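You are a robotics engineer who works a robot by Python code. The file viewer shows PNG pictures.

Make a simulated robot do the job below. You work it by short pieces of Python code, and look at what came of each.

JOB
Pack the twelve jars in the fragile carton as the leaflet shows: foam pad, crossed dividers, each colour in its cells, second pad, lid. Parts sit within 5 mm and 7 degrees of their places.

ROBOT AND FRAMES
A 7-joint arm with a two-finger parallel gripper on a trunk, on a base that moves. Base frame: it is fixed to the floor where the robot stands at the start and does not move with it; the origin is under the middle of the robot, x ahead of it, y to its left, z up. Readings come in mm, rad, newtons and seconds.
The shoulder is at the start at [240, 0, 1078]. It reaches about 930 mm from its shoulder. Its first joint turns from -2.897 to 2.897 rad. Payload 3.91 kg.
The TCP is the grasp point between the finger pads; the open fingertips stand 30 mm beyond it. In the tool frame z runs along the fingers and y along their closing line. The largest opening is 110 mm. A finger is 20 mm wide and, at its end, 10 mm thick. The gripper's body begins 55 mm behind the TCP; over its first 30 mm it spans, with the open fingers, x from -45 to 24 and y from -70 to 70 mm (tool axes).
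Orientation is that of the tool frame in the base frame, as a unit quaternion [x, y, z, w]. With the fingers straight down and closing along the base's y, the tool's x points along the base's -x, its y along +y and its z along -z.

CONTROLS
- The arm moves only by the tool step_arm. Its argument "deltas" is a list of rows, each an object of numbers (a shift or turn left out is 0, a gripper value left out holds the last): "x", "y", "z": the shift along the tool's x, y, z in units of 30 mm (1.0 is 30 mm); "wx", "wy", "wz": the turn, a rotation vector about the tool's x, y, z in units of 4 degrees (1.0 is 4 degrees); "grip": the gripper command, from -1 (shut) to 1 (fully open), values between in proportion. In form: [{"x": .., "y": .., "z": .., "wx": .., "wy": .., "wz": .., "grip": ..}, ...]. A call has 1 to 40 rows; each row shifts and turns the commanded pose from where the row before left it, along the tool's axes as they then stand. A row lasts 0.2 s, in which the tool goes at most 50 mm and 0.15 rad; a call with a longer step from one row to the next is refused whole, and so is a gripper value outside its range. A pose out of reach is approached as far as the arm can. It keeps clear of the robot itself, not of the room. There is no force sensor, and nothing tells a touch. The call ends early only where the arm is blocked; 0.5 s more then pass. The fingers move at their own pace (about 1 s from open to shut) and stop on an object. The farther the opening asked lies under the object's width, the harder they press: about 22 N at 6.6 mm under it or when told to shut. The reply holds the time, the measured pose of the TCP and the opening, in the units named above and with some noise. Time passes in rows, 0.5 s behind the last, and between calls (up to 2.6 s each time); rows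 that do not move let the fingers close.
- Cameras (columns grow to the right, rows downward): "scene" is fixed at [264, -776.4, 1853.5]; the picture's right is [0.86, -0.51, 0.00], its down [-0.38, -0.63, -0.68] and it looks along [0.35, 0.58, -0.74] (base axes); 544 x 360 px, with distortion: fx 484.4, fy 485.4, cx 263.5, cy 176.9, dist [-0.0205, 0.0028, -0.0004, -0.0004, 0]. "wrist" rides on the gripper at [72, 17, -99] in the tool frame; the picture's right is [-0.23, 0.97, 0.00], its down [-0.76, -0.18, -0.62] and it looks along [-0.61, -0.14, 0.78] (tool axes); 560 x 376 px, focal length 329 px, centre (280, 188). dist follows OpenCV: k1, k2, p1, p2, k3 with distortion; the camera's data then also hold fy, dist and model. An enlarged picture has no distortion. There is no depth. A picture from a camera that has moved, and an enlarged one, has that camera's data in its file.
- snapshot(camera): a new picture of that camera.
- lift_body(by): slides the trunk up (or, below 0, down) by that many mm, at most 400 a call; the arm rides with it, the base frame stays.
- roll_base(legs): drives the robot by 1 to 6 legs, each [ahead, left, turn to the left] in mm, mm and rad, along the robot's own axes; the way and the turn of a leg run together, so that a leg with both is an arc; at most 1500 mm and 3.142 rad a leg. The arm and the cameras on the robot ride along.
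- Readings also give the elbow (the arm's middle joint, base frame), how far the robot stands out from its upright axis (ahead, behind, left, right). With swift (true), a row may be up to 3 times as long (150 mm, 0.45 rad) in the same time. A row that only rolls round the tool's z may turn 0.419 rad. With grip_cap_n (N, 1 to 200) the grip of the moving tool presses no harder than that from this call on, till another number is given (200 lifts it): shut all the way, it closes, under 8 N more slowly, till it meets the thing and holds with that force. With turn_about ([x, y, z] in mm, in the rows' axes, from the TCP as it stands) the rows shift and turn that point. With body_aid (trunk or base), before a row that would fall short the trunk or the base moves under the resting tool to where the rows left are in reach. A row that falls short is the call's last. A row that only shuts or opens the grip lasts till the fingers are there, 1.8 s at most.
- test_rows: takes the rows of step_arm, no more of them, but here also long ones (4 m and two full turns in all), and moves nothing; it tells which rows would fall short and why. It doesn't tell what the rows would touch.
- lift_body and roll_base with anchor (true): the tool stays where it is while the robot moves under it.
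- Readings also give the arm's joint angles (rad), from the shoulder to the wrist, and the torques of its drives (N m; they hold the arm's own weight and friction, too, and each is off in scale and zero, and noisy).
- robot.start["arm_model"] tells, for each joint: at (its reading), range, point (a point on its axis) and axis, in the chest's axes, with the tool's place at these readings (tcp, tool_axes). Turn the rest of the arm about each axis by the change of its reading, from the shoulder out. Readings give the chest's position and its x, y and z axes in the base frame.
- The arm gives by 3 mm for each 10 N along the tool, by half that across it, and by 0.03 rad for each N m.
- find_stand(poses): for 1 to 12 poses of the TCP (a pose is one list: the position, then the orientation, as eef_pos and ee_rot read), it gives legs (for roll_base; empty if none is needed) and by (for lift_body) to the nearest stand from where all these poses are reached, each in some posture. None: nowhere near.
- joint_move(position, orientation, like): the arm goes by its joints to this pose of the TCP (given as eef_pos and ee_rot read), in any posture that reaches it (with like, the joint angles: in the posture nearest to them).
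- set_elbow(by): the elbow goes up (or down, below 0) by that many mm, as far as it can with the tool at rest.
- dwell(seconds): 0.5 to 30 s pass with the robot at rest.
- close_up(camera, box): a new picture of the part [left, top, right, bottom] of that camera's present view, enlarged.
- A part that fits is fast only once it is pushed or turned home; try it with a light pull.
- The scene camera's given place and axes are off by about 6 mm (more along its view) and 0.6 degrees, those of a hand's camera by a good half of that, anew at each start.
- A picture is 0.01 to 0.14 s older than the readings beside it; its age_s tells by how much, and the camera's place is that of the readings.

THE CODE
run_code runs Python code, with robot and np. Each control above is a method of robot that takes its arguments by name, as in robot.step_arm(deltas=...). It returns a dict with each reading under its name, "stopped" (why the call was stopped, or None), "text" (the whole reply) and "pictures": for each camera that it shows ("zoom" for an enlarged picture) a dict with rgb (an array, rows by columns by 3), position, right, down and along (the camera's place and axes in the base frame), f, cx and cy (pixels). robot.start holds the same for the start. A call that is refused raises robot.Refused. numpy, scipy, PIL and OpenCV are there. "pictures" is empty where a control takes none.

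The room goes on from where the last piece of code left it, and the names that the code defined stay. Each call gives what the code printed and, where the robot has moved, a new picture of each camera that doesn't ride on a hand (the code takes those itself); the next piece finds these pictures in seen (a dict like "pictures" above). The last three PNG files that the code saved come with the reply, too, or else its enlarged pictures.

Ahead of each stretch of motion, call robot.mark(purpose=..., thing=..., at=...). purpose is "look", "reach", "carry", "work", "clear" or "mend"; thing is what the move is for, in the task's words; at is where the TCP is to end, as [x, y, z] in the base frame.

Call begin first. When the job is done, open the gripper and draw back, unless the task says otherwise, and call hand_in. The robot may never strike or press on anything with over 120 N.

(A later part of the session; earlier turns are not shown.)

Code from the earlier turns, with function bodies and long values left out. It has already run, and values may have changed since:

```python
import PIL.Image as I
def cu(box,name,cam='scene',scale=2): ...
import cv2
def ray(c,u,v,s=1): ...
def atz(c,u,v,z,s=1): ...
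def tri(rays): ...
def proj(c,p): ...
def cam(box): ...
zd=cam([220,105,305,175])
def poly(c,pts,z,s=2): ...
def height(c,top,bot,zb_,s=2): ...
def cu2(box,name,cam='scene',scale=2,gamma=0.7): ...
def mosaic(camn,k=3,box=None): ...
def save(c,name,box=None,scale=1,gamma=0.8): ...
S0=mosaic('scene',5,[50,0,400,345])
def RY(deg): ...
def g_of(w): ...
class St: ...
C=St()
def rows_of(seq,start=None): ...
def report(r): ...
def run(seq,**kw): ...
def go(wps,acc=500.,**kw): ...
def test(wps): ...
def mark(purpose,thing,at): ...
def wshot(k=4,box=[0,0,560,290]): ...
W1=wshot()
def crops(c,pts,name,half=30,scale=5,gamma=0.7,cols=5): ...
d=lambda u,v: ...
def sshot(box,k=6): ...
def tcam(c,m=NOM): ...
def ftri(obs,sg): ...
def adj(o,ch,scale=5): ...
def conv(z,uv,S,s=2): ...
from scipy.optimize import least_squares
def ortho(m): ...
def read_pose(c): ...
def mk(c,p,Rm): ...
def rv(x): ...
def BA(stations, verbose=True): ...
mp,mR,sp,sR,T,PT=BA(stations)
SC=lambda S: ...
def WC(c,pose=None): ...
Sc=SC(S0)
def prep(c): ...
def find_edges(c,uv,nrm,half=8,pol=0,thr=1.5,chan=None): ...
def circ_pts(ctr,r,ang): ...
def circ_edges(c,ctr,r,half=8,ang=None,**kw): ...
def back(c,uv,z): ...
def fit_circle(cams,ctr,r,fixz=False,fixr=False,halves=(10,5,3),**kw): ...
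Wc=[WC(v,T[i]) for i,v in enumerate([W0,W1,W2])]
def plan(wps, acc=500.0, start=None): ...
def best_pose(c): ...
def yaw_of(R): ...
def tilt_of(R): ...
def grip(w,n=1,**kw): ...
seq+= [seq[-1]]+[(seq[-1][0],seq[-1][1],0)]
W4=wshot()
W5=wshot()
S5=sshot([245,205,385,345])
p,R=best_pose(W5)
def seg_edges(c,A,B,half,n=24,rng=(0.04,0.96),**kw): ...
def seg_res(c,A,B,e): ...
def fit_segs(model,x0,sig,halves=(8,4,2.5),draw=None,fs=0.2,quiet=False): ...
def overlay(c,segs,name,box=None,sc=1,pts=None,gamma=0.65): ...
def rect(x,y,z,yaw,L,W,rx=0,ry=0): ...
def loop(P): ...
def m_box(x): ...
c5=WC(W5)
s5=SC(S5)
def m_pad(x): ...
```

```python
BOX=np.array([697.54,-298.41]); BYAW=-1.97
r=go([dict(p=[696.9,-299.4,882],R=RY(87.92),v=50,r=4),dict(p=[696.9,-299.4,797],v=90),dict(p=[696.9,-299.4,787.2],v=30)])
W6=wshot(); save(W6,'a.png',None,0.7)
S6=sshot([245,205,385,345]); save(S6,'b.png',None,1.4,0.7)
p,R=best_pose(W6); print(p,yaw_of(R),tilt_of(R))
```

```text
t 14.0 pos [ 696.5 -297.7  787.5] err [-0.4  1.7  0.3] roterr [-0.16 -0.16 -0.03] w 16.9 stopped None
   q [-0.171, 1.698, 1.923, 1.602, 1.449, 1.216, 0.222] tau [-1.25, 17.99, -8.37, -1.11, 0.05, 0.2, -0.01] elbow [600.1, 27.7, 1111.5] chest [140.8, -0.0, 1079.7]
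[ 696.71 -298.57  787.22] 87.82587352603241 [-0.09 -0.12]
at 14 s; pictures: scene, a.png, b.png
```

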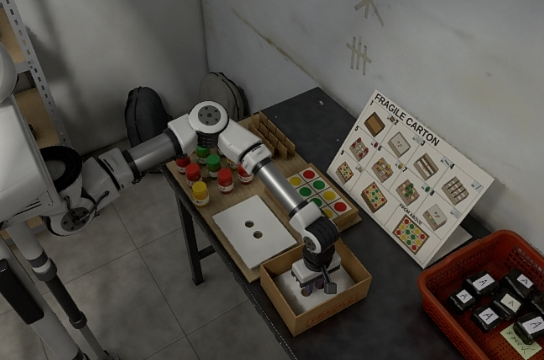

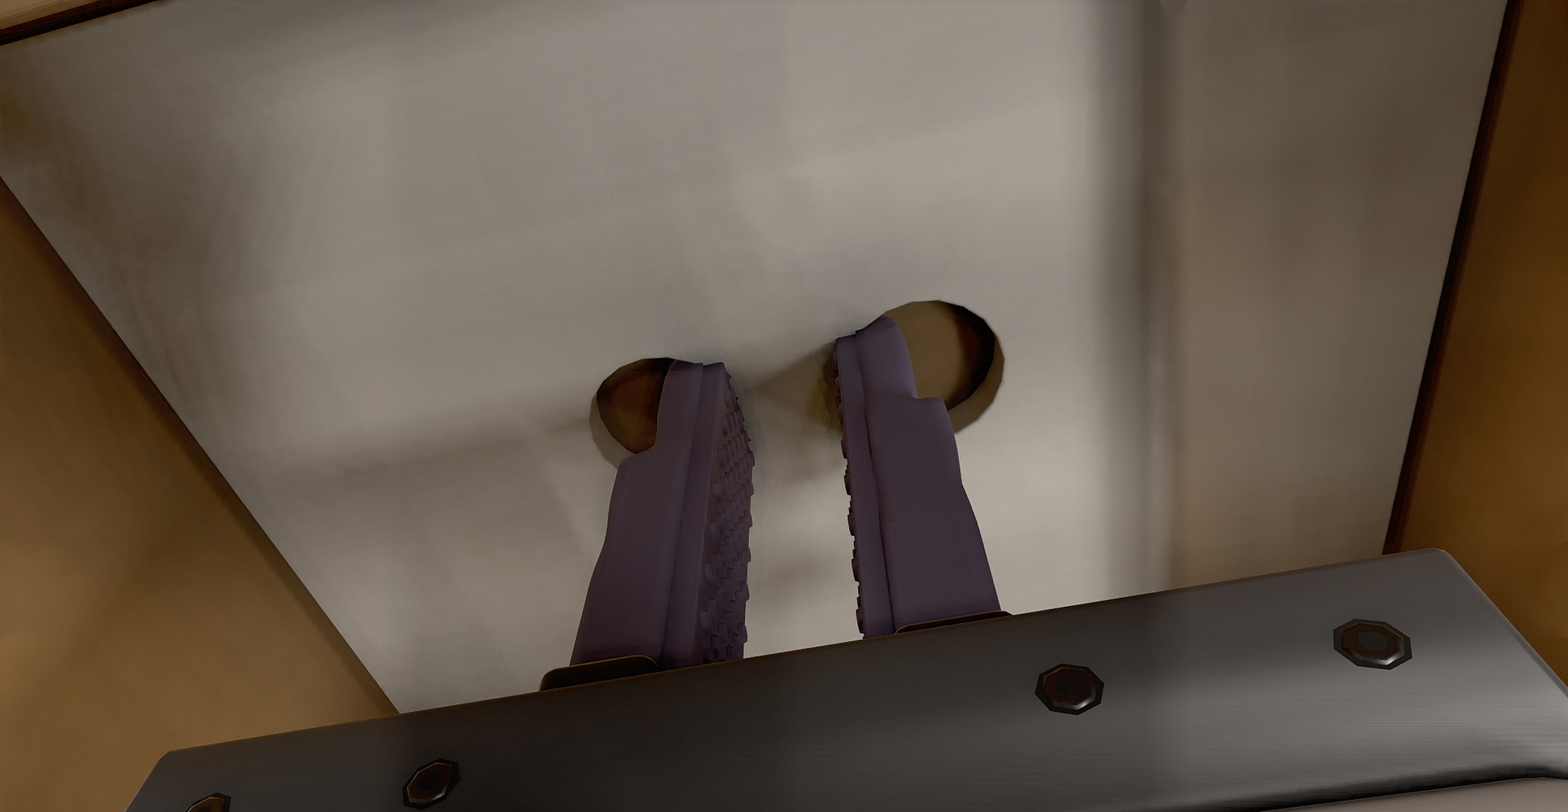

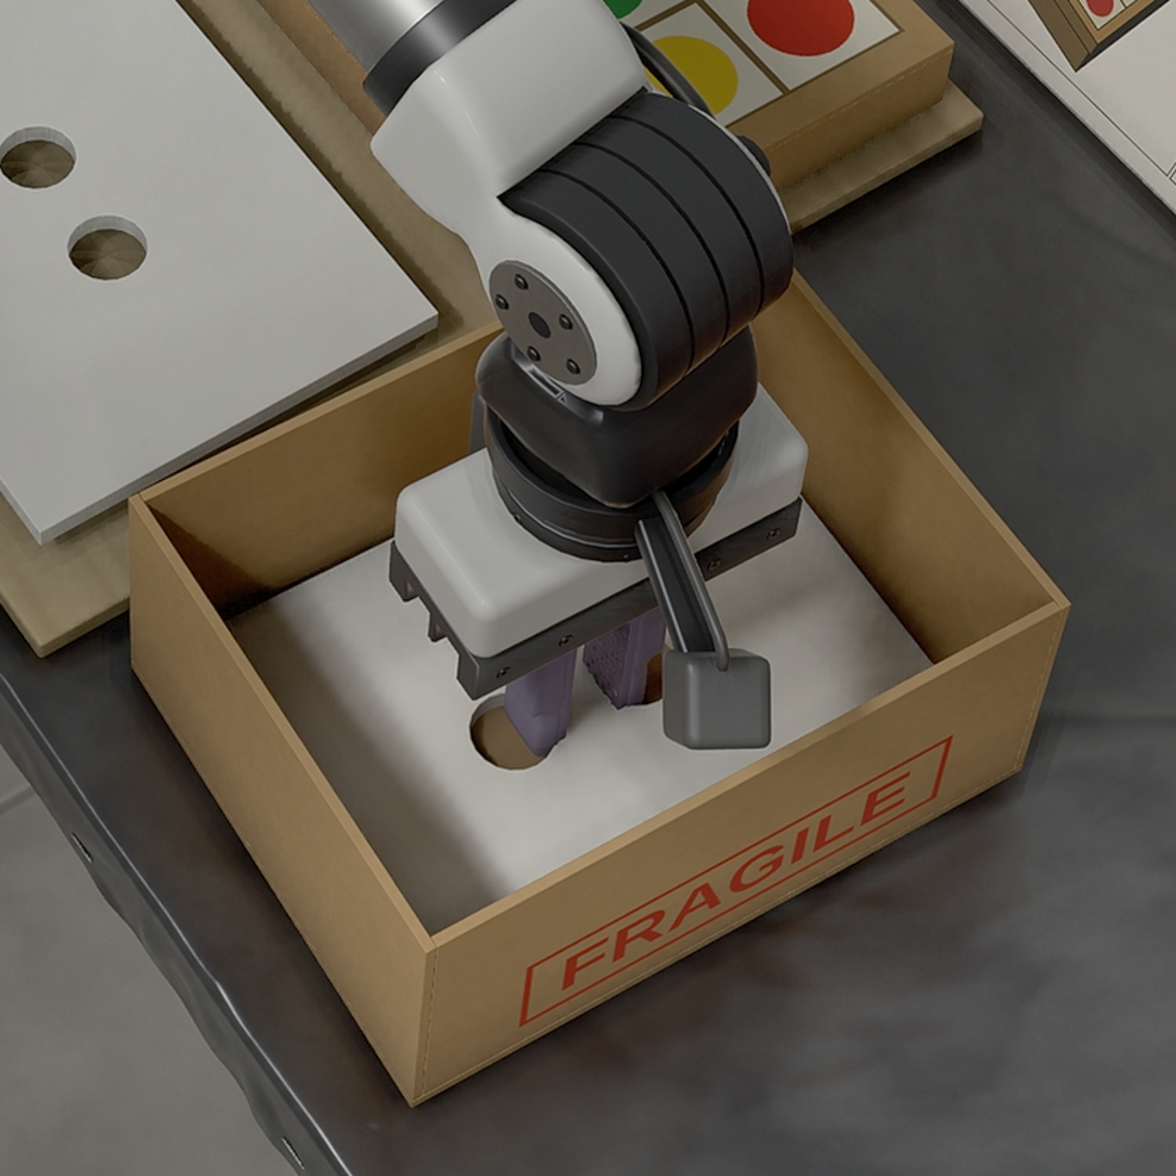

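```python
SD=SC(mosaic('scene',6,[225,108,300,172]))
SDr=SC(S0)
zd_top=[((238,232),(499,515)),((320,198),(582,477)),((399,165),(664,440)),((435,88),(795,454)),((513,57),(875,414))]
print(height(SDr,conv(zd,(501,515),S0),conv(zd,(501,630),S0),759,1),height(SDr,conv(zd,(795,455),S0),conv(zd,(792,569),S0),759,1))
for a,b in zd_top: poly(SDr,[conv(zd,a,S0),conv(zd,b,S0)],809,1)
save(SD,'a.png',None,3,0.6)
```

```text
(array([802.28, 148.33, 759.  ]), np.float64(49.652113227158566)) (array([893.46, 123.52, 759.  ]), np.float64(49.15843010841934))
[[797.49 302.45 809.  ]
 [802.07 148.06 809.  ]]
 len [154.46 154.46] ang [-88.3  91.7] ctr [799.78 225.25 809.  ]
[[827.96 303.11 809.  ]
 [832.03 148.98 809.  ]]
 len [154.18 154.18] ang [-88.49  91.51] ctr [829.99 226.05 809.  ]
[[857.78 303.87 809.  ]
 [861.94 149.71 809.  ]]
 len [154.21 154.21] ang [-88.45  91.55] ctr [859.86 226.79 809.  ]
[[887.42 331.27 809.  ]
 [892.68 123.53 809.  ]]
 len [207.81 207.81] ang [-88.55  91.45] ctr [890.05 227.4  809.  ]
[[917.55 331.52 809.  ]
 [923.39 125.51 809.  ]]
 len [206.09 206.09] ang [-88.38  91.62] ctr [920.47 228.51 809.  ]
at 14 s; pictures: a.png
```

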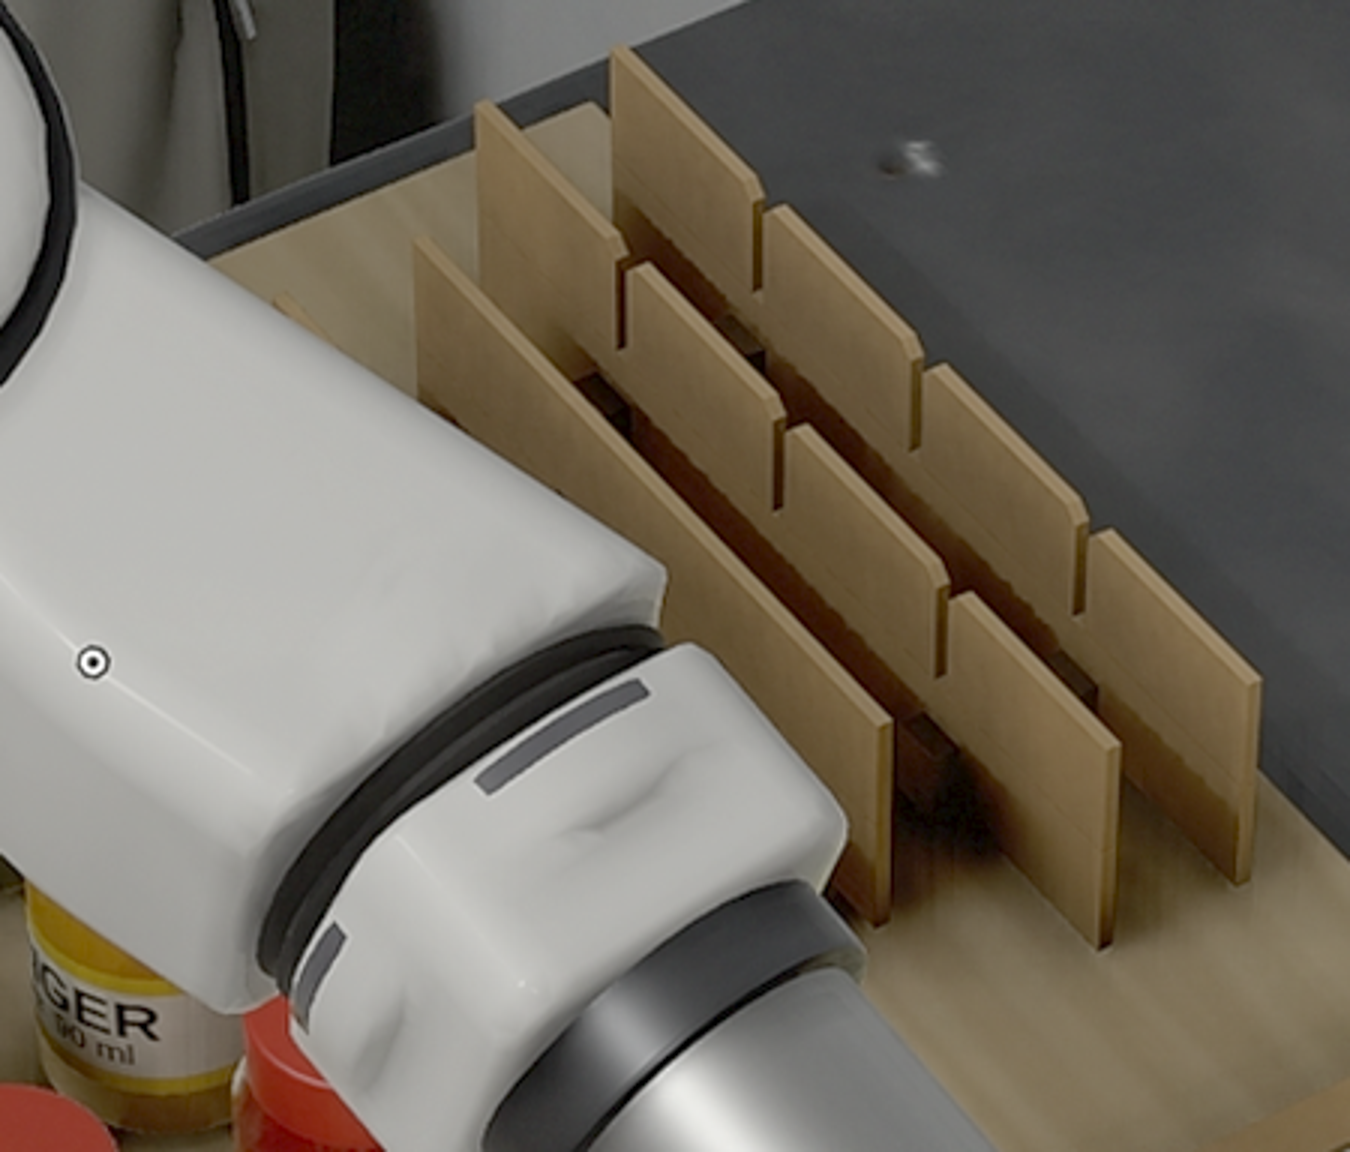

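```python
seq=plan([dict(p=[697.3,-299.4,785.7],v=15)]); seq+=[seq[-1],(seq[-1][0],seq[-1][1],27)]
r=run(seq)
mark('reach','long divider',[890,227.4,821])
r=go([dict(p=[697.3,-299.4,905],v=200,r=22),dict(p=[884,165,900],R=RY(91.5),w=18,v=230)])
W7=wshot(); save(W7,'a.png',None,0.7)
S7=sshot([245,205,385,345]); save(S7,'b.png',None,1.4,0.7)
p,R=best_pose(W7); print(p,yaw_of(R),tilt_of(R))
```

```text
t 15.2 pos [ 696.5 -299.4  786.3] err [-0.8  0.   0.6] roterr [-0.   -0.16 -0.03] w 27.1 stopped None
   q [-0.169, 1.696, 1.925, 1.599, 1.45, 1.215, 0.223] tau [-0.86, 17.8, -8.19, -1.11, 0.02, 0.2, -0.02] elbow [598.8, 28.1, 1111.1] chest [140.7, 0.1, 1079.7]
t 19.0 pos [884.4 167.5 900.8] err [0.4 2.5 0.8] roterr [-0.    0.16 -0.04] w 18.1 stopped None
   q [-0.74, 1.733, 1.789, 0.998, 1.314, 1.482, 1.318] tau [-0.52, 21.29, -6.58, -1.8, 0.05, 0.19, -0.06] elbow [527.4, 214.7, 1130.9] chest [140.7, 0.1, 1079.7]
[883.93 167.47 900.01] 91.40100437734893 [0.03 0.1 ]
at 19 s; pictures: scene, a.png, b.png
```

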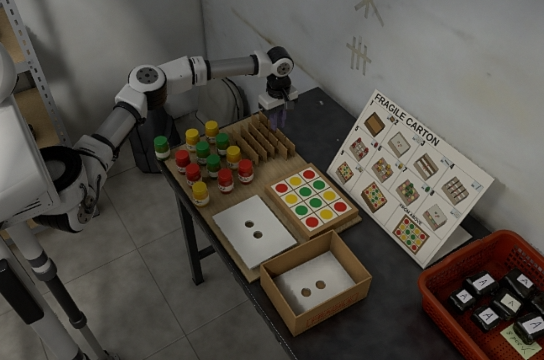

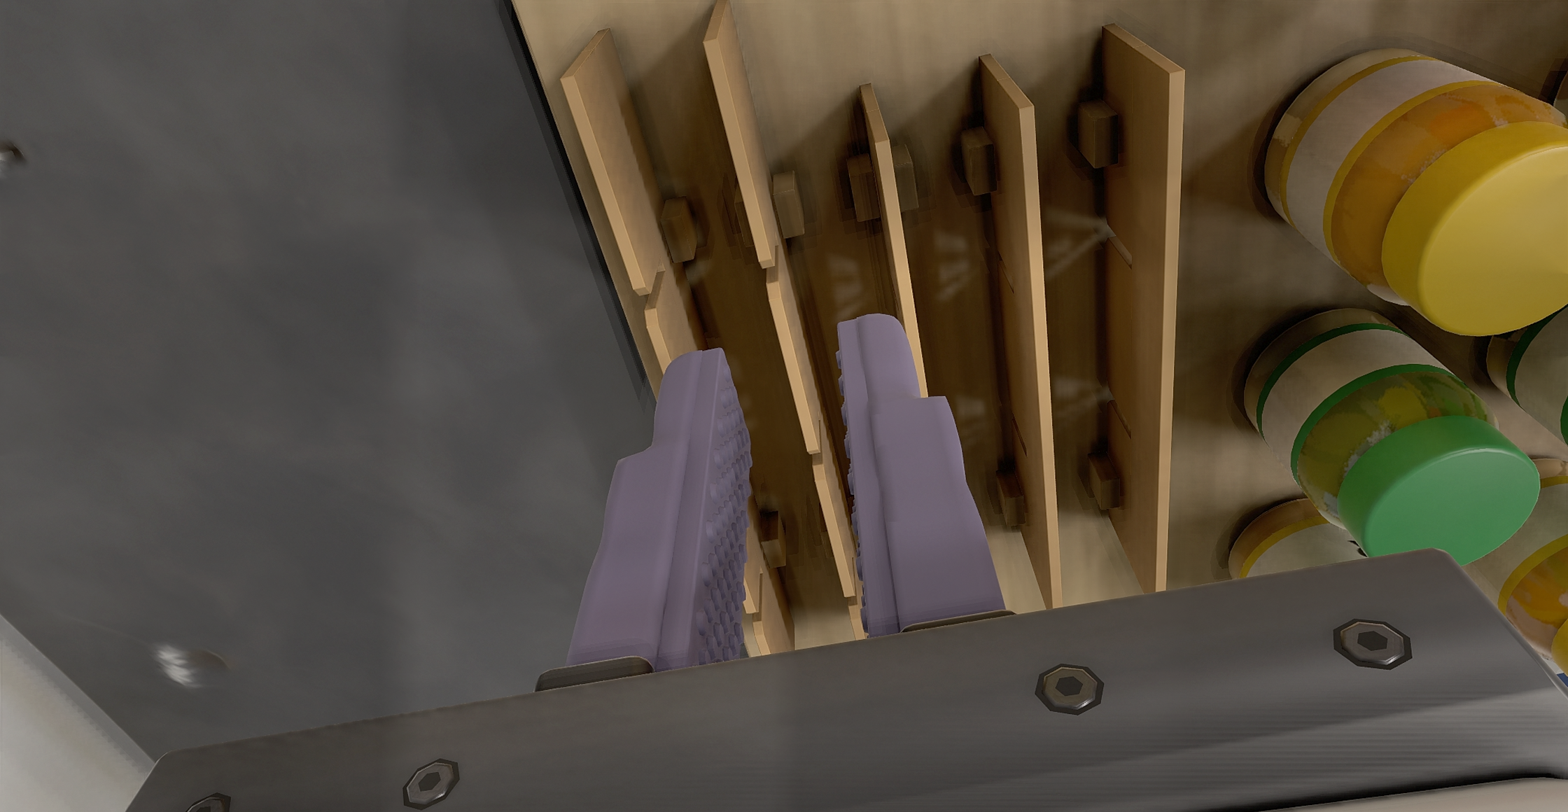

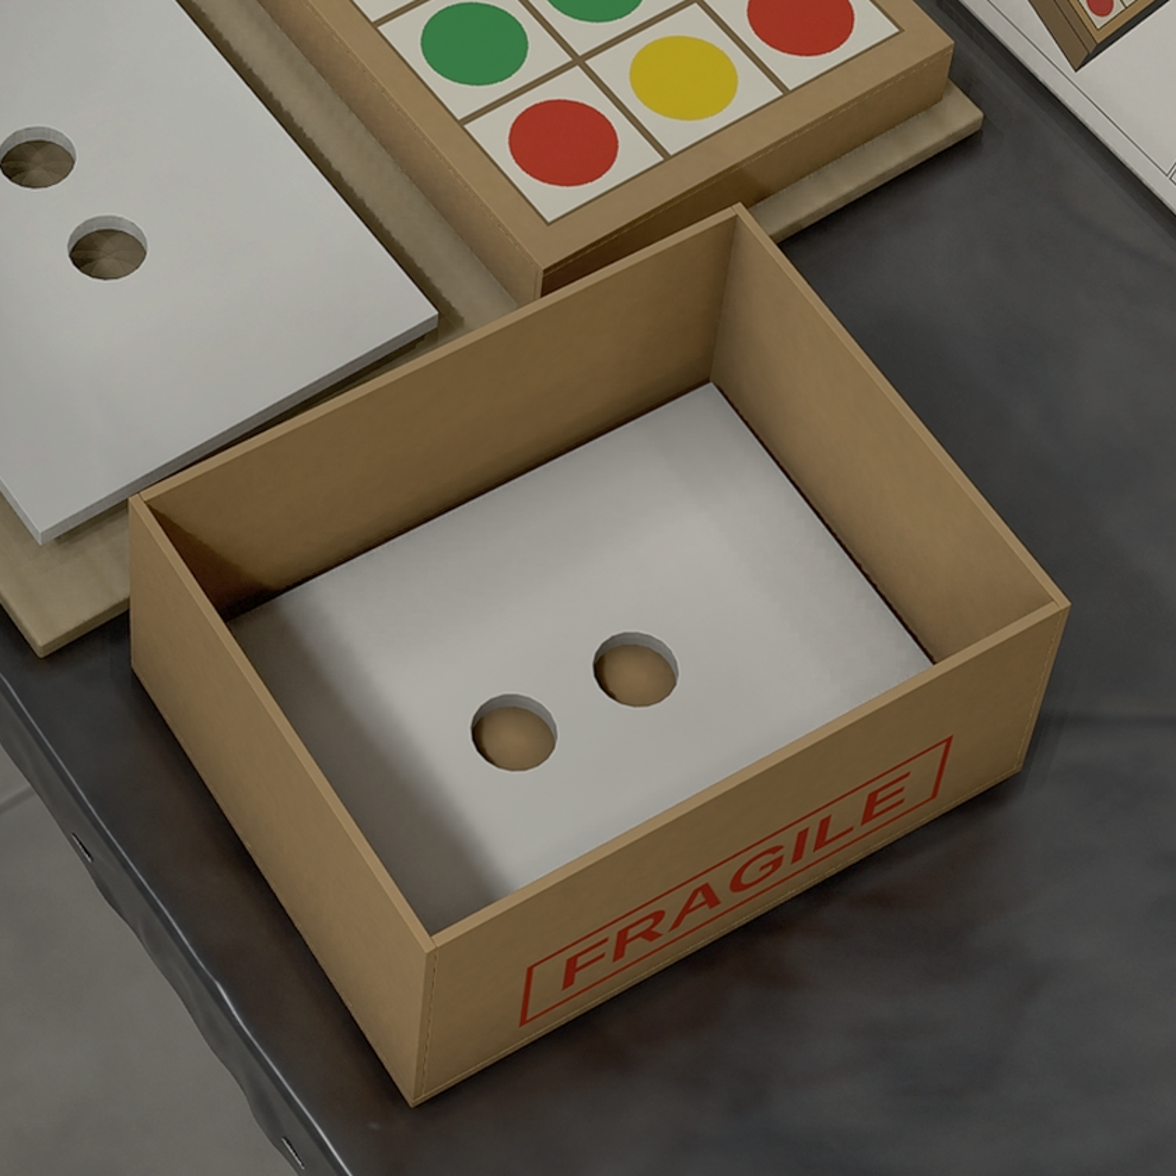

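```python
s7=SC(S7); c7=WC(W7)
for dx in (-22,22):
    h=np.r_[BOX+[dx,-dx*0.034],761]; print(fit_circle([s7],h,13,fixz=True,pol=1,halves=(6,3)))
def rectify(c,O,U,V,ur,vr,ppm=5,grid=10,gamma=0.6,stretch=True):
    O,U,V=[np.array(a,float) for a in (O,U,V)]
    u=np.arange(ur[0],ur[1],1/ppm); v=np.arange(vr[1],vr[0],-1/ppm)
    P=O+u[None,:,None]*U+v[:,None,None]*V; uv=proj(c,P).astype(np.float32)
    im=cv2.remap(c['rgb'],uv[...,0],uv[...,1],cv2.INTER_CUBIC); im=(255*(im/255.)**gamma)
    if stretch: lo,hi=np.percentile(im,1),np.percentile(im,99.7); im=np.clip((im-lo)/(hi-lo+1e-6)*245+5,0,255)
    im=im.astype(np.uint8).copy()
    for a in np.arange(np.ceil(ur[0]/grid)*grid,ur[1],grid):
        x=int(round((a-ur[0])*ppm)); cv2.line(im,(x,0),(x,7),(0,255,255),1); cv2.putText(im,'%g'%a,(x-10,19),cv2.FONT_HERSHEY_SIMPLEX,0.35,(0,255,255),1)
        for b in np.arange(np.ceil(vr[0]/grid)*grid,vr[1],grid): y=int(round((vr[1]-b)*ppm)); cv2.circle(im,(x,y),1,(0,255,255),-1)
    for b in np.arange(np.ceil(vr[0]/grid)*grid,vr[1],grid):
        y=int(round((vr[1]-b)*ppm)); cv2.putText(im,'%g'%b,(2,y+4),cv2.FONT_HERSHEY_SIMPLEX,0.35,(0,255,255),1)
    return im
SD=SC(mosaic('scene',6,[225,108,300,172]))
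DIV={}
for k,(x,y,L) in dict(S1=(799.8,225.3,154),S2=(830,226,154),S3=(859.9,226.8,154),L1=(890,227.4,207),L2=(920.4,228.4,207)).items():
    def m(x_):
        P=rect(x_[0],x_[1],x_[2],x_[3],x_[4],3.0); l=loop(P); out=[]
        for cc,rg,hs in ((SD,(0.03,0.97),1),(c7,(0.03,{'S3':0.35,'L2':0.22}.get(k,0.7)),2)):
            out+=[(cc,*l[0],dict(rng=rg,pol=-1,hs=hs,thr=0.5)),(cc,*l[2],dict(rng=(1-rg[1],1-rg[0]),pol=-1,hs=hs,thr=0.5))]
        out+=[(c7,*l[3],dict(rng=(0.35,0.65),n=6,pol=-1,hs=2,thr=0.5)),(SD,P[0],P[0]-[0,0,50],dict(rng=(0.1,0.9),n=8,thr=0.5)),(SD,P[1],P[1]-[0,0,50],dict(rng=(0.05,0.3),n=8,thr=0.5))]
        return out
    DIV[k]=fit_segs(m,[x,y,809,91.5,L],[2,2,1,0.5,2],halves=(3.5,2.5,2))
segs=[s for v in DIV.values() for s in loop(rect(*v,3))]
overlay(c7,segs,'a.png',[700,0,1800,1000],1.2); overlay(SD,segs,'b.png',None,3)
```

```text
(array([ 675.79, -297.93,  761.  ,   12.98]), 0.03322570275154302, [72])
(array([ 719.8 , -299.58,  761.  ,   12.96]), 0.04332155485451583, [72])
fit [799.11 224.69 809.8   91.44 155.09] | seg med [(0.05, 24), (0.08, 24), (-0.04, 24), (-0.06, 24), (-0.03, 6), (0.2, 7), (0.0, 8)]
fit [828.91 225.37 810.25  91.4  154.47] | seg med [(0.03, 24), (0.11, 24), (-0.04, 24), (-0.04, 24), None, (0.03, 7), (0.0, 8)]
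fit [859.6  227.04 809.12  91.42 155.03] | seg med [(0.06, 24), (0.08, 24), (-0.57, 2), (-0.08, 24), (0.09, 1), (-0.08, 6), (0.01, 8)]
fit [890.86 229.6  807.12  91.41 208.97] | seg med [(0.07, 21), (0.09, 22), (-0.04, 20), (0.02, 11), None, (0.01, 8), (-0.02, 8)]
fit [922.44 232.83 804.89  91.47 208.53] | seg med [(0.16, 19), (-0.03, 17), (-0.01, 19), (0.67, 17), None, (-0.0, 7), (-0.05, 8)]
at 19 s; pictures: a.png, b.png
```

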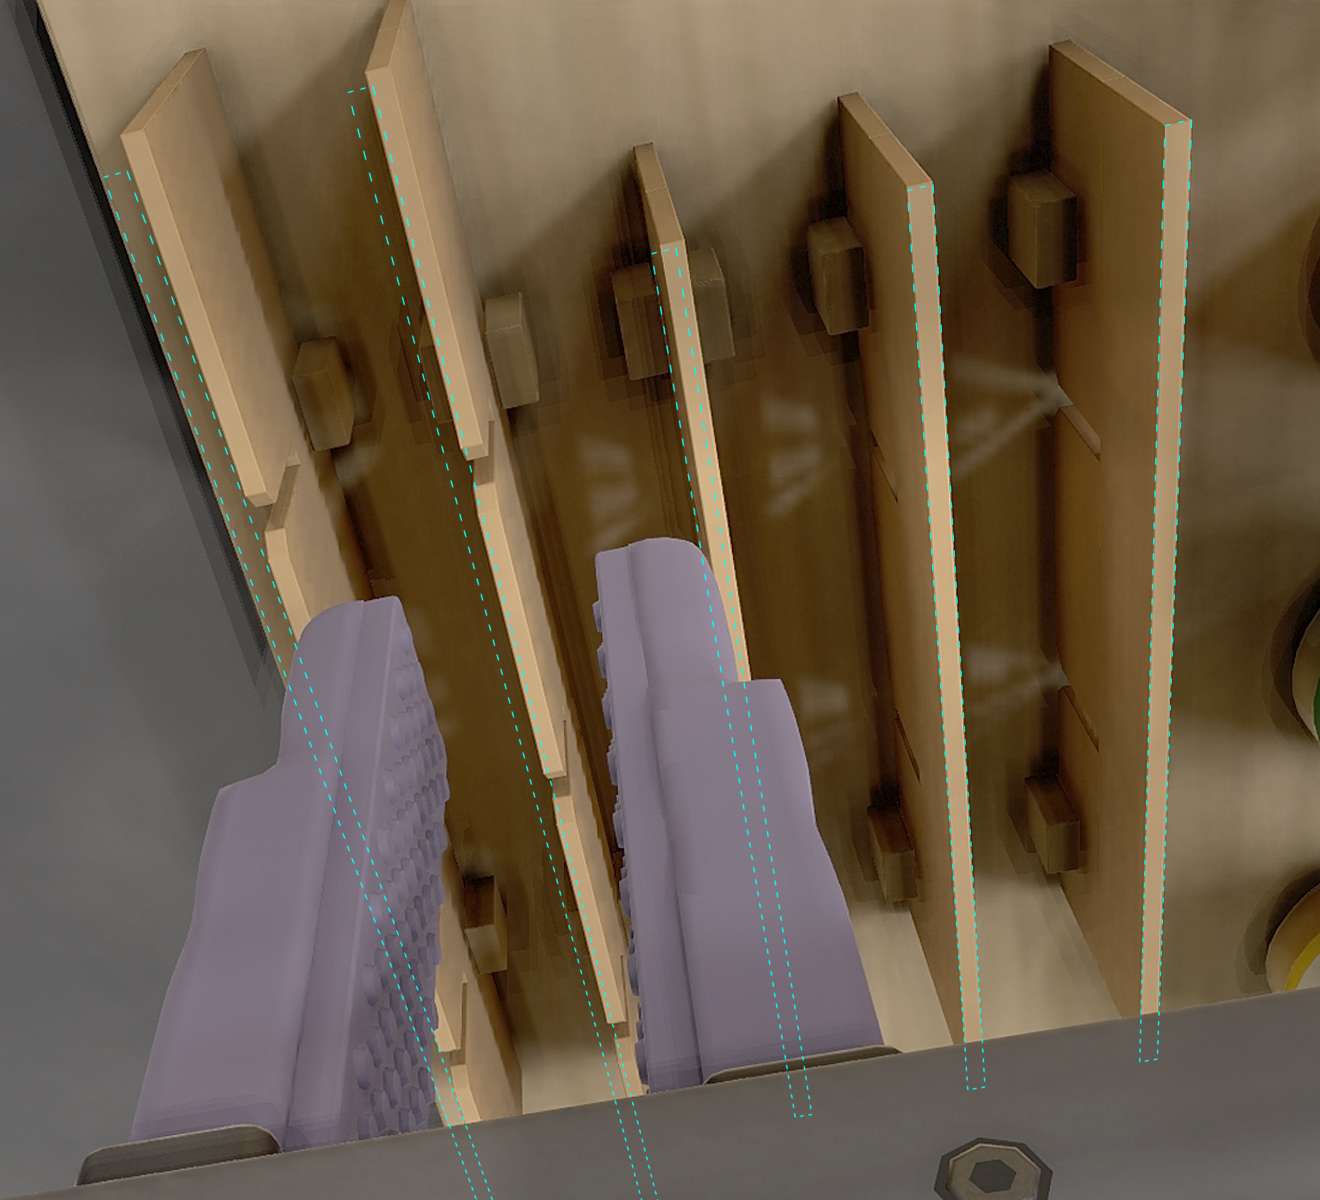

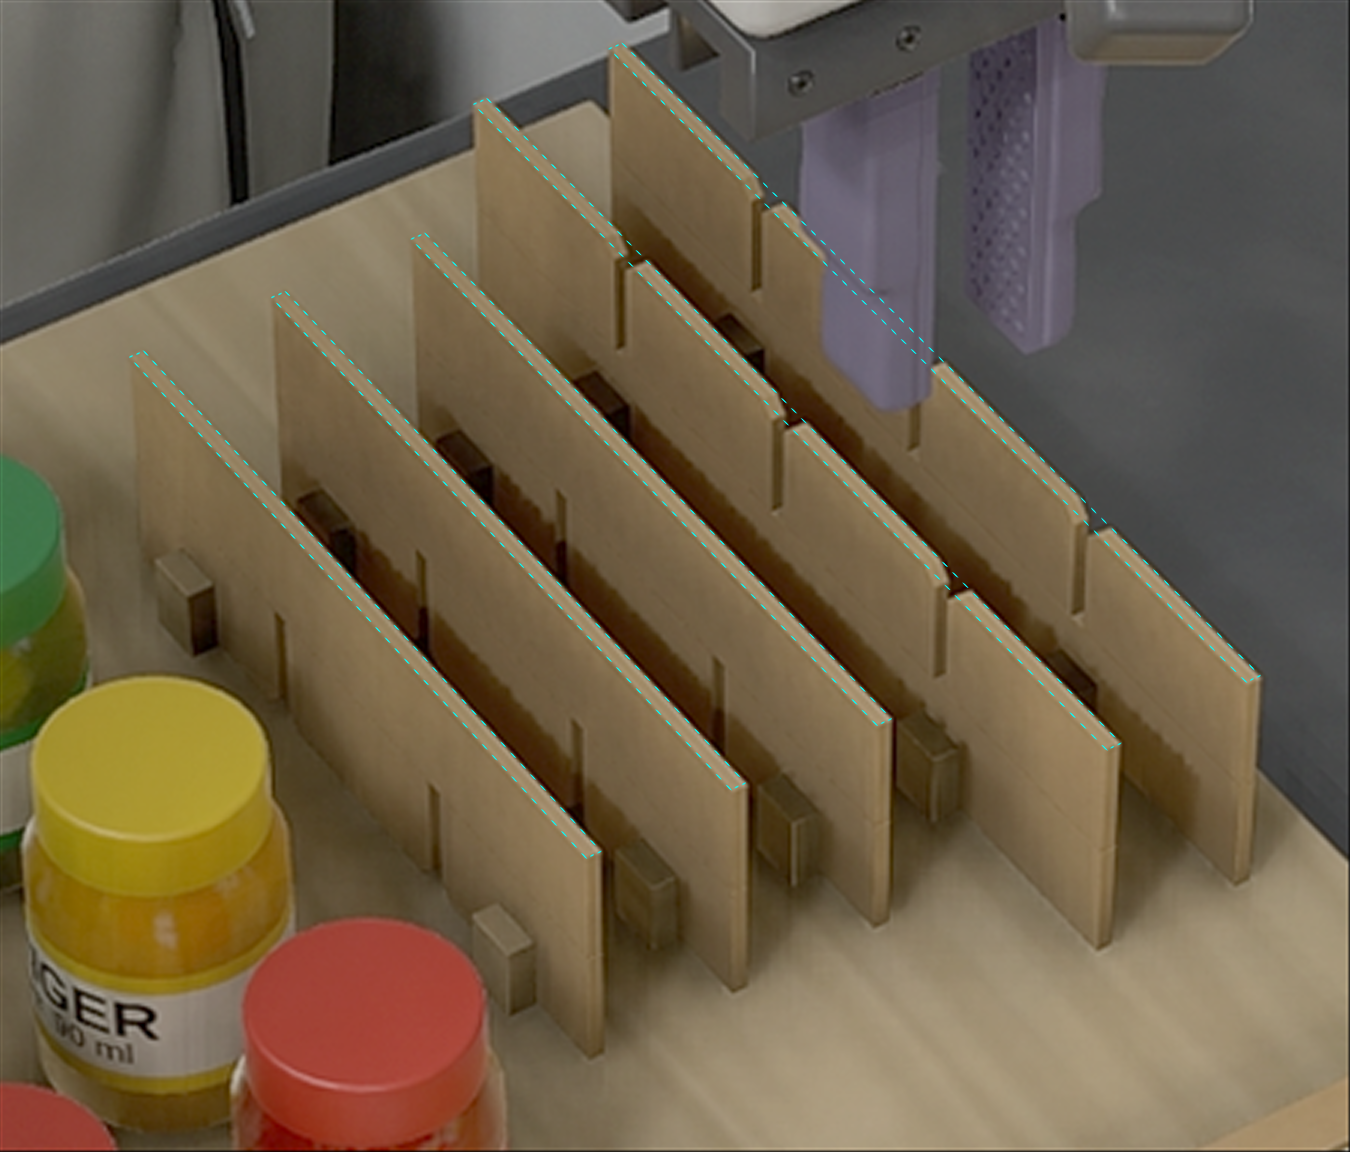

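```python
for k,(x,y,L) in dict(S1=(799,224.6,155),S2=(828.9,225.4,155),S3=(858.9,226.1,155),L1=(888.9,226.8,208),L2=(918.9,227.6,208)).items():
    def m(x_):
        P=rect(x_[0],x_[1],x_[2],x_[3],x_[4],3.0); l=loop(P); out=[]
        for cc,rg,hs in ((SD,(0.03,0.97),1),(c7,(0.03,{'S3':0.35,'L2':0.22}.get(k,0.7)),2)):
            out+=[(cc,*l[0],dict(rng=rg,pol=-1,hs=hs,thr=0.5)),(cc,*l[2],dict(rng=(1-rg[1],1-rg[0]),pol=-1,hs=hs,thr=0.5))]
        out+=[(c7,*l[3],dict(rng=(0.35,0.65),n=6,pol=-1,hs=2,thr=0.5)),(SD,P[0],P[0]-[0,0,50],dict(rng=(0.1,0.9),n=8,thr=0.5)),(SD,P[1],P[1]-[0,0,50],dict(rng=(0.05,0.3),n=8,thr=0.5))]
        return out
    DIV[k]=fit_segs(m,[x,y,810.2,91.42,L],[2,2,1,0.5,2],halves=(3.5,2.5,2))
def face(k,side=1):
    v=DIV[k]; U=np.array([np.cos(np.radians(v[3])),np.sin(np.radians(v[3])),0]); N=np.array([-U[1],U[0],0])
    return v[:3]+side*1.5*N,U,np.array([0,0,1.])
ims=[rectify(SD,*face('L1'),(-110,110),(-55,5),6),rectify(SD,*face('S1'),(-110,110),(-55,5),6),rectify(c7,*face('S1',-1),(-110,110),(-55,5),6),rectify(c7,*face('L2',1),(-110,110),(-55,5),6)]
I.fromarray(np.vstack(ims)).save('a.png')
v=DIV['L1']; U=face('L1')[1]; N=np.array([-U[1],U[0],0])
I.fromarray(np.vstack([rectify(c7,DIV[k][:3],U,N,(-110,110),(-12,12),7) for k in DIV])).save('b.png')
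ct=dict(position=mp,right=mR[:,0],down=mR[:,1],along=mR[:,2],f=W1['f'],cx=W1['cx'],cy=W1['cy'],rgb=W1['rgb'])
I.fromarray(rectify(ct,[9.7,35.5,30],[0,1,0],[0,0,-1],(-5,30),(-5,75),12,5)).save('c.png')
```

```text
fit [799.11 224.69 809.81  91.44 155.12] | seg med [(0.05, 24), (0.07, 24), (-0.05, 24), (-0.05, 24), (-0.03, 6), (0.2, 7), (0.01, 8)]
fit [828.91 225.18 810.25  91.39 154.9 ] | seg med [(0.04, 24), (0.11, 24), (-0.05, 24), (-0.04, 24), (0.02, 6), (-0.18, 7), (0.01, 8)]
fit [858.57 225.49 810.92  91.4  154.56] | seg med [(0.06, 24), (0.09, 24), (-0.03, 24), (-0.04, 22), (-0.0, 6), (0.1, 6), (0.02, 8)]
fit [888.12 226.11 811.6   91.34 206.82] | seg med [(0.04, 21), (0.15, 23), (-0.02, 23), (-0.03, 23), (-0.0, 6), None, (0.01, 8)]
fit [918.91 227.52 810.39  91.37 207.93] | seg med [(0.05, 19), (0.06, 17), None, None, (0.02, 6), (0.0, 6), (-0.02, 8)]
at 19 s; pictures: a.png, b.png, c.png
```

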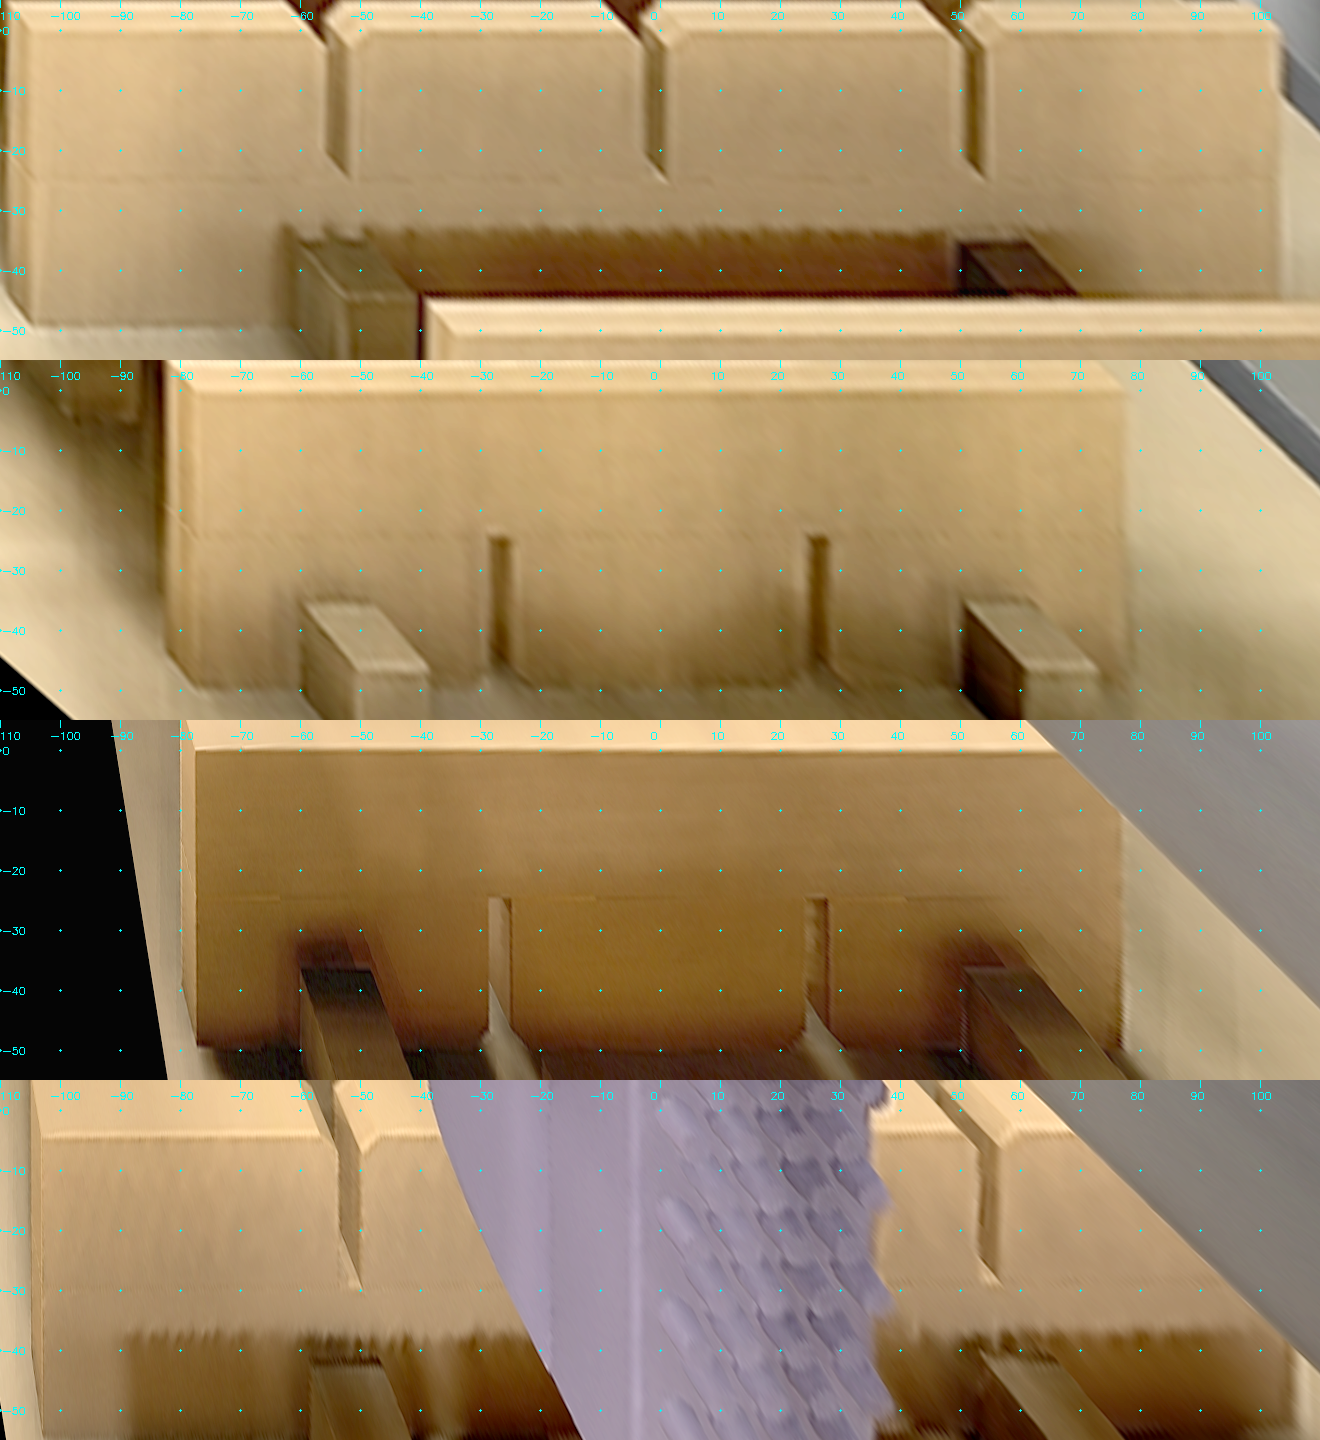

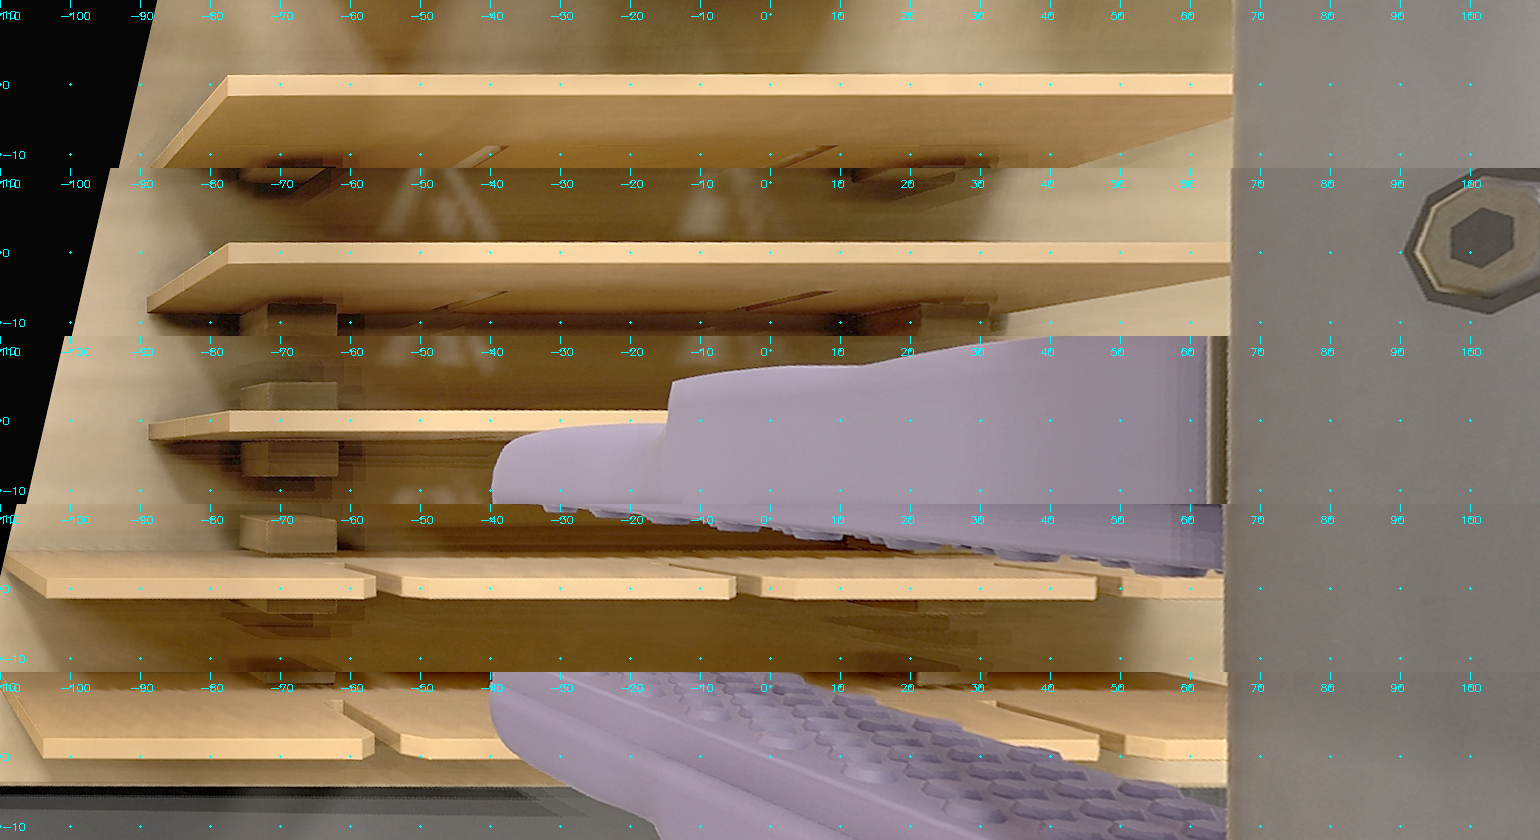

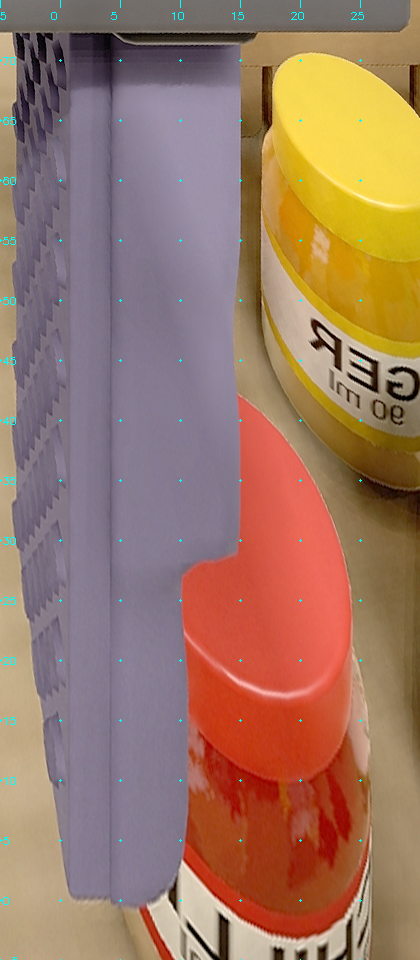

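```python
mark('reach','long divider',[888.8,226.8,820])
r=go([dict(p=[888.7,225.3,862],R=RY(91.5),v=150,r=14),dict(p=[888.7,225.3,820],v=70)])
W8=wshot(); save(W8,'a.png',None,0.7)
p,R=best_pose(W8); print(p,yaw_of(R),tilt_of(R))
def toolcam(c): return mk(c,mp,mR)
c8=toolcam(W8)
I.fromarray(rectify(c8,[0,0,9.7],[-1,0,0],[0,-1,0],(-70,20),(-40,40),12)).save('b.png')
```

```text
t 20.8 pos [887.3 224.3 819.9] err [-1.4 -1.  -0.1] roterr [-0.    0.16  0.12] w 18.1 stopped None
   q [-0.733, 1.6, 1.838, 0.824, 1.368, 1.398, 1.475] tau [-0.54, 22.12, -5.79, -1.81, 0.01, 0.21, 0.02] elbow [531.6, 216.3, 1082.0] chest [140.7, 0.1, 1079.7]
[887.69 225.31 819.82] 91.50316347280163 [0.05 0.07]
at 21 s; pictures: scene, a.png, b.png
```

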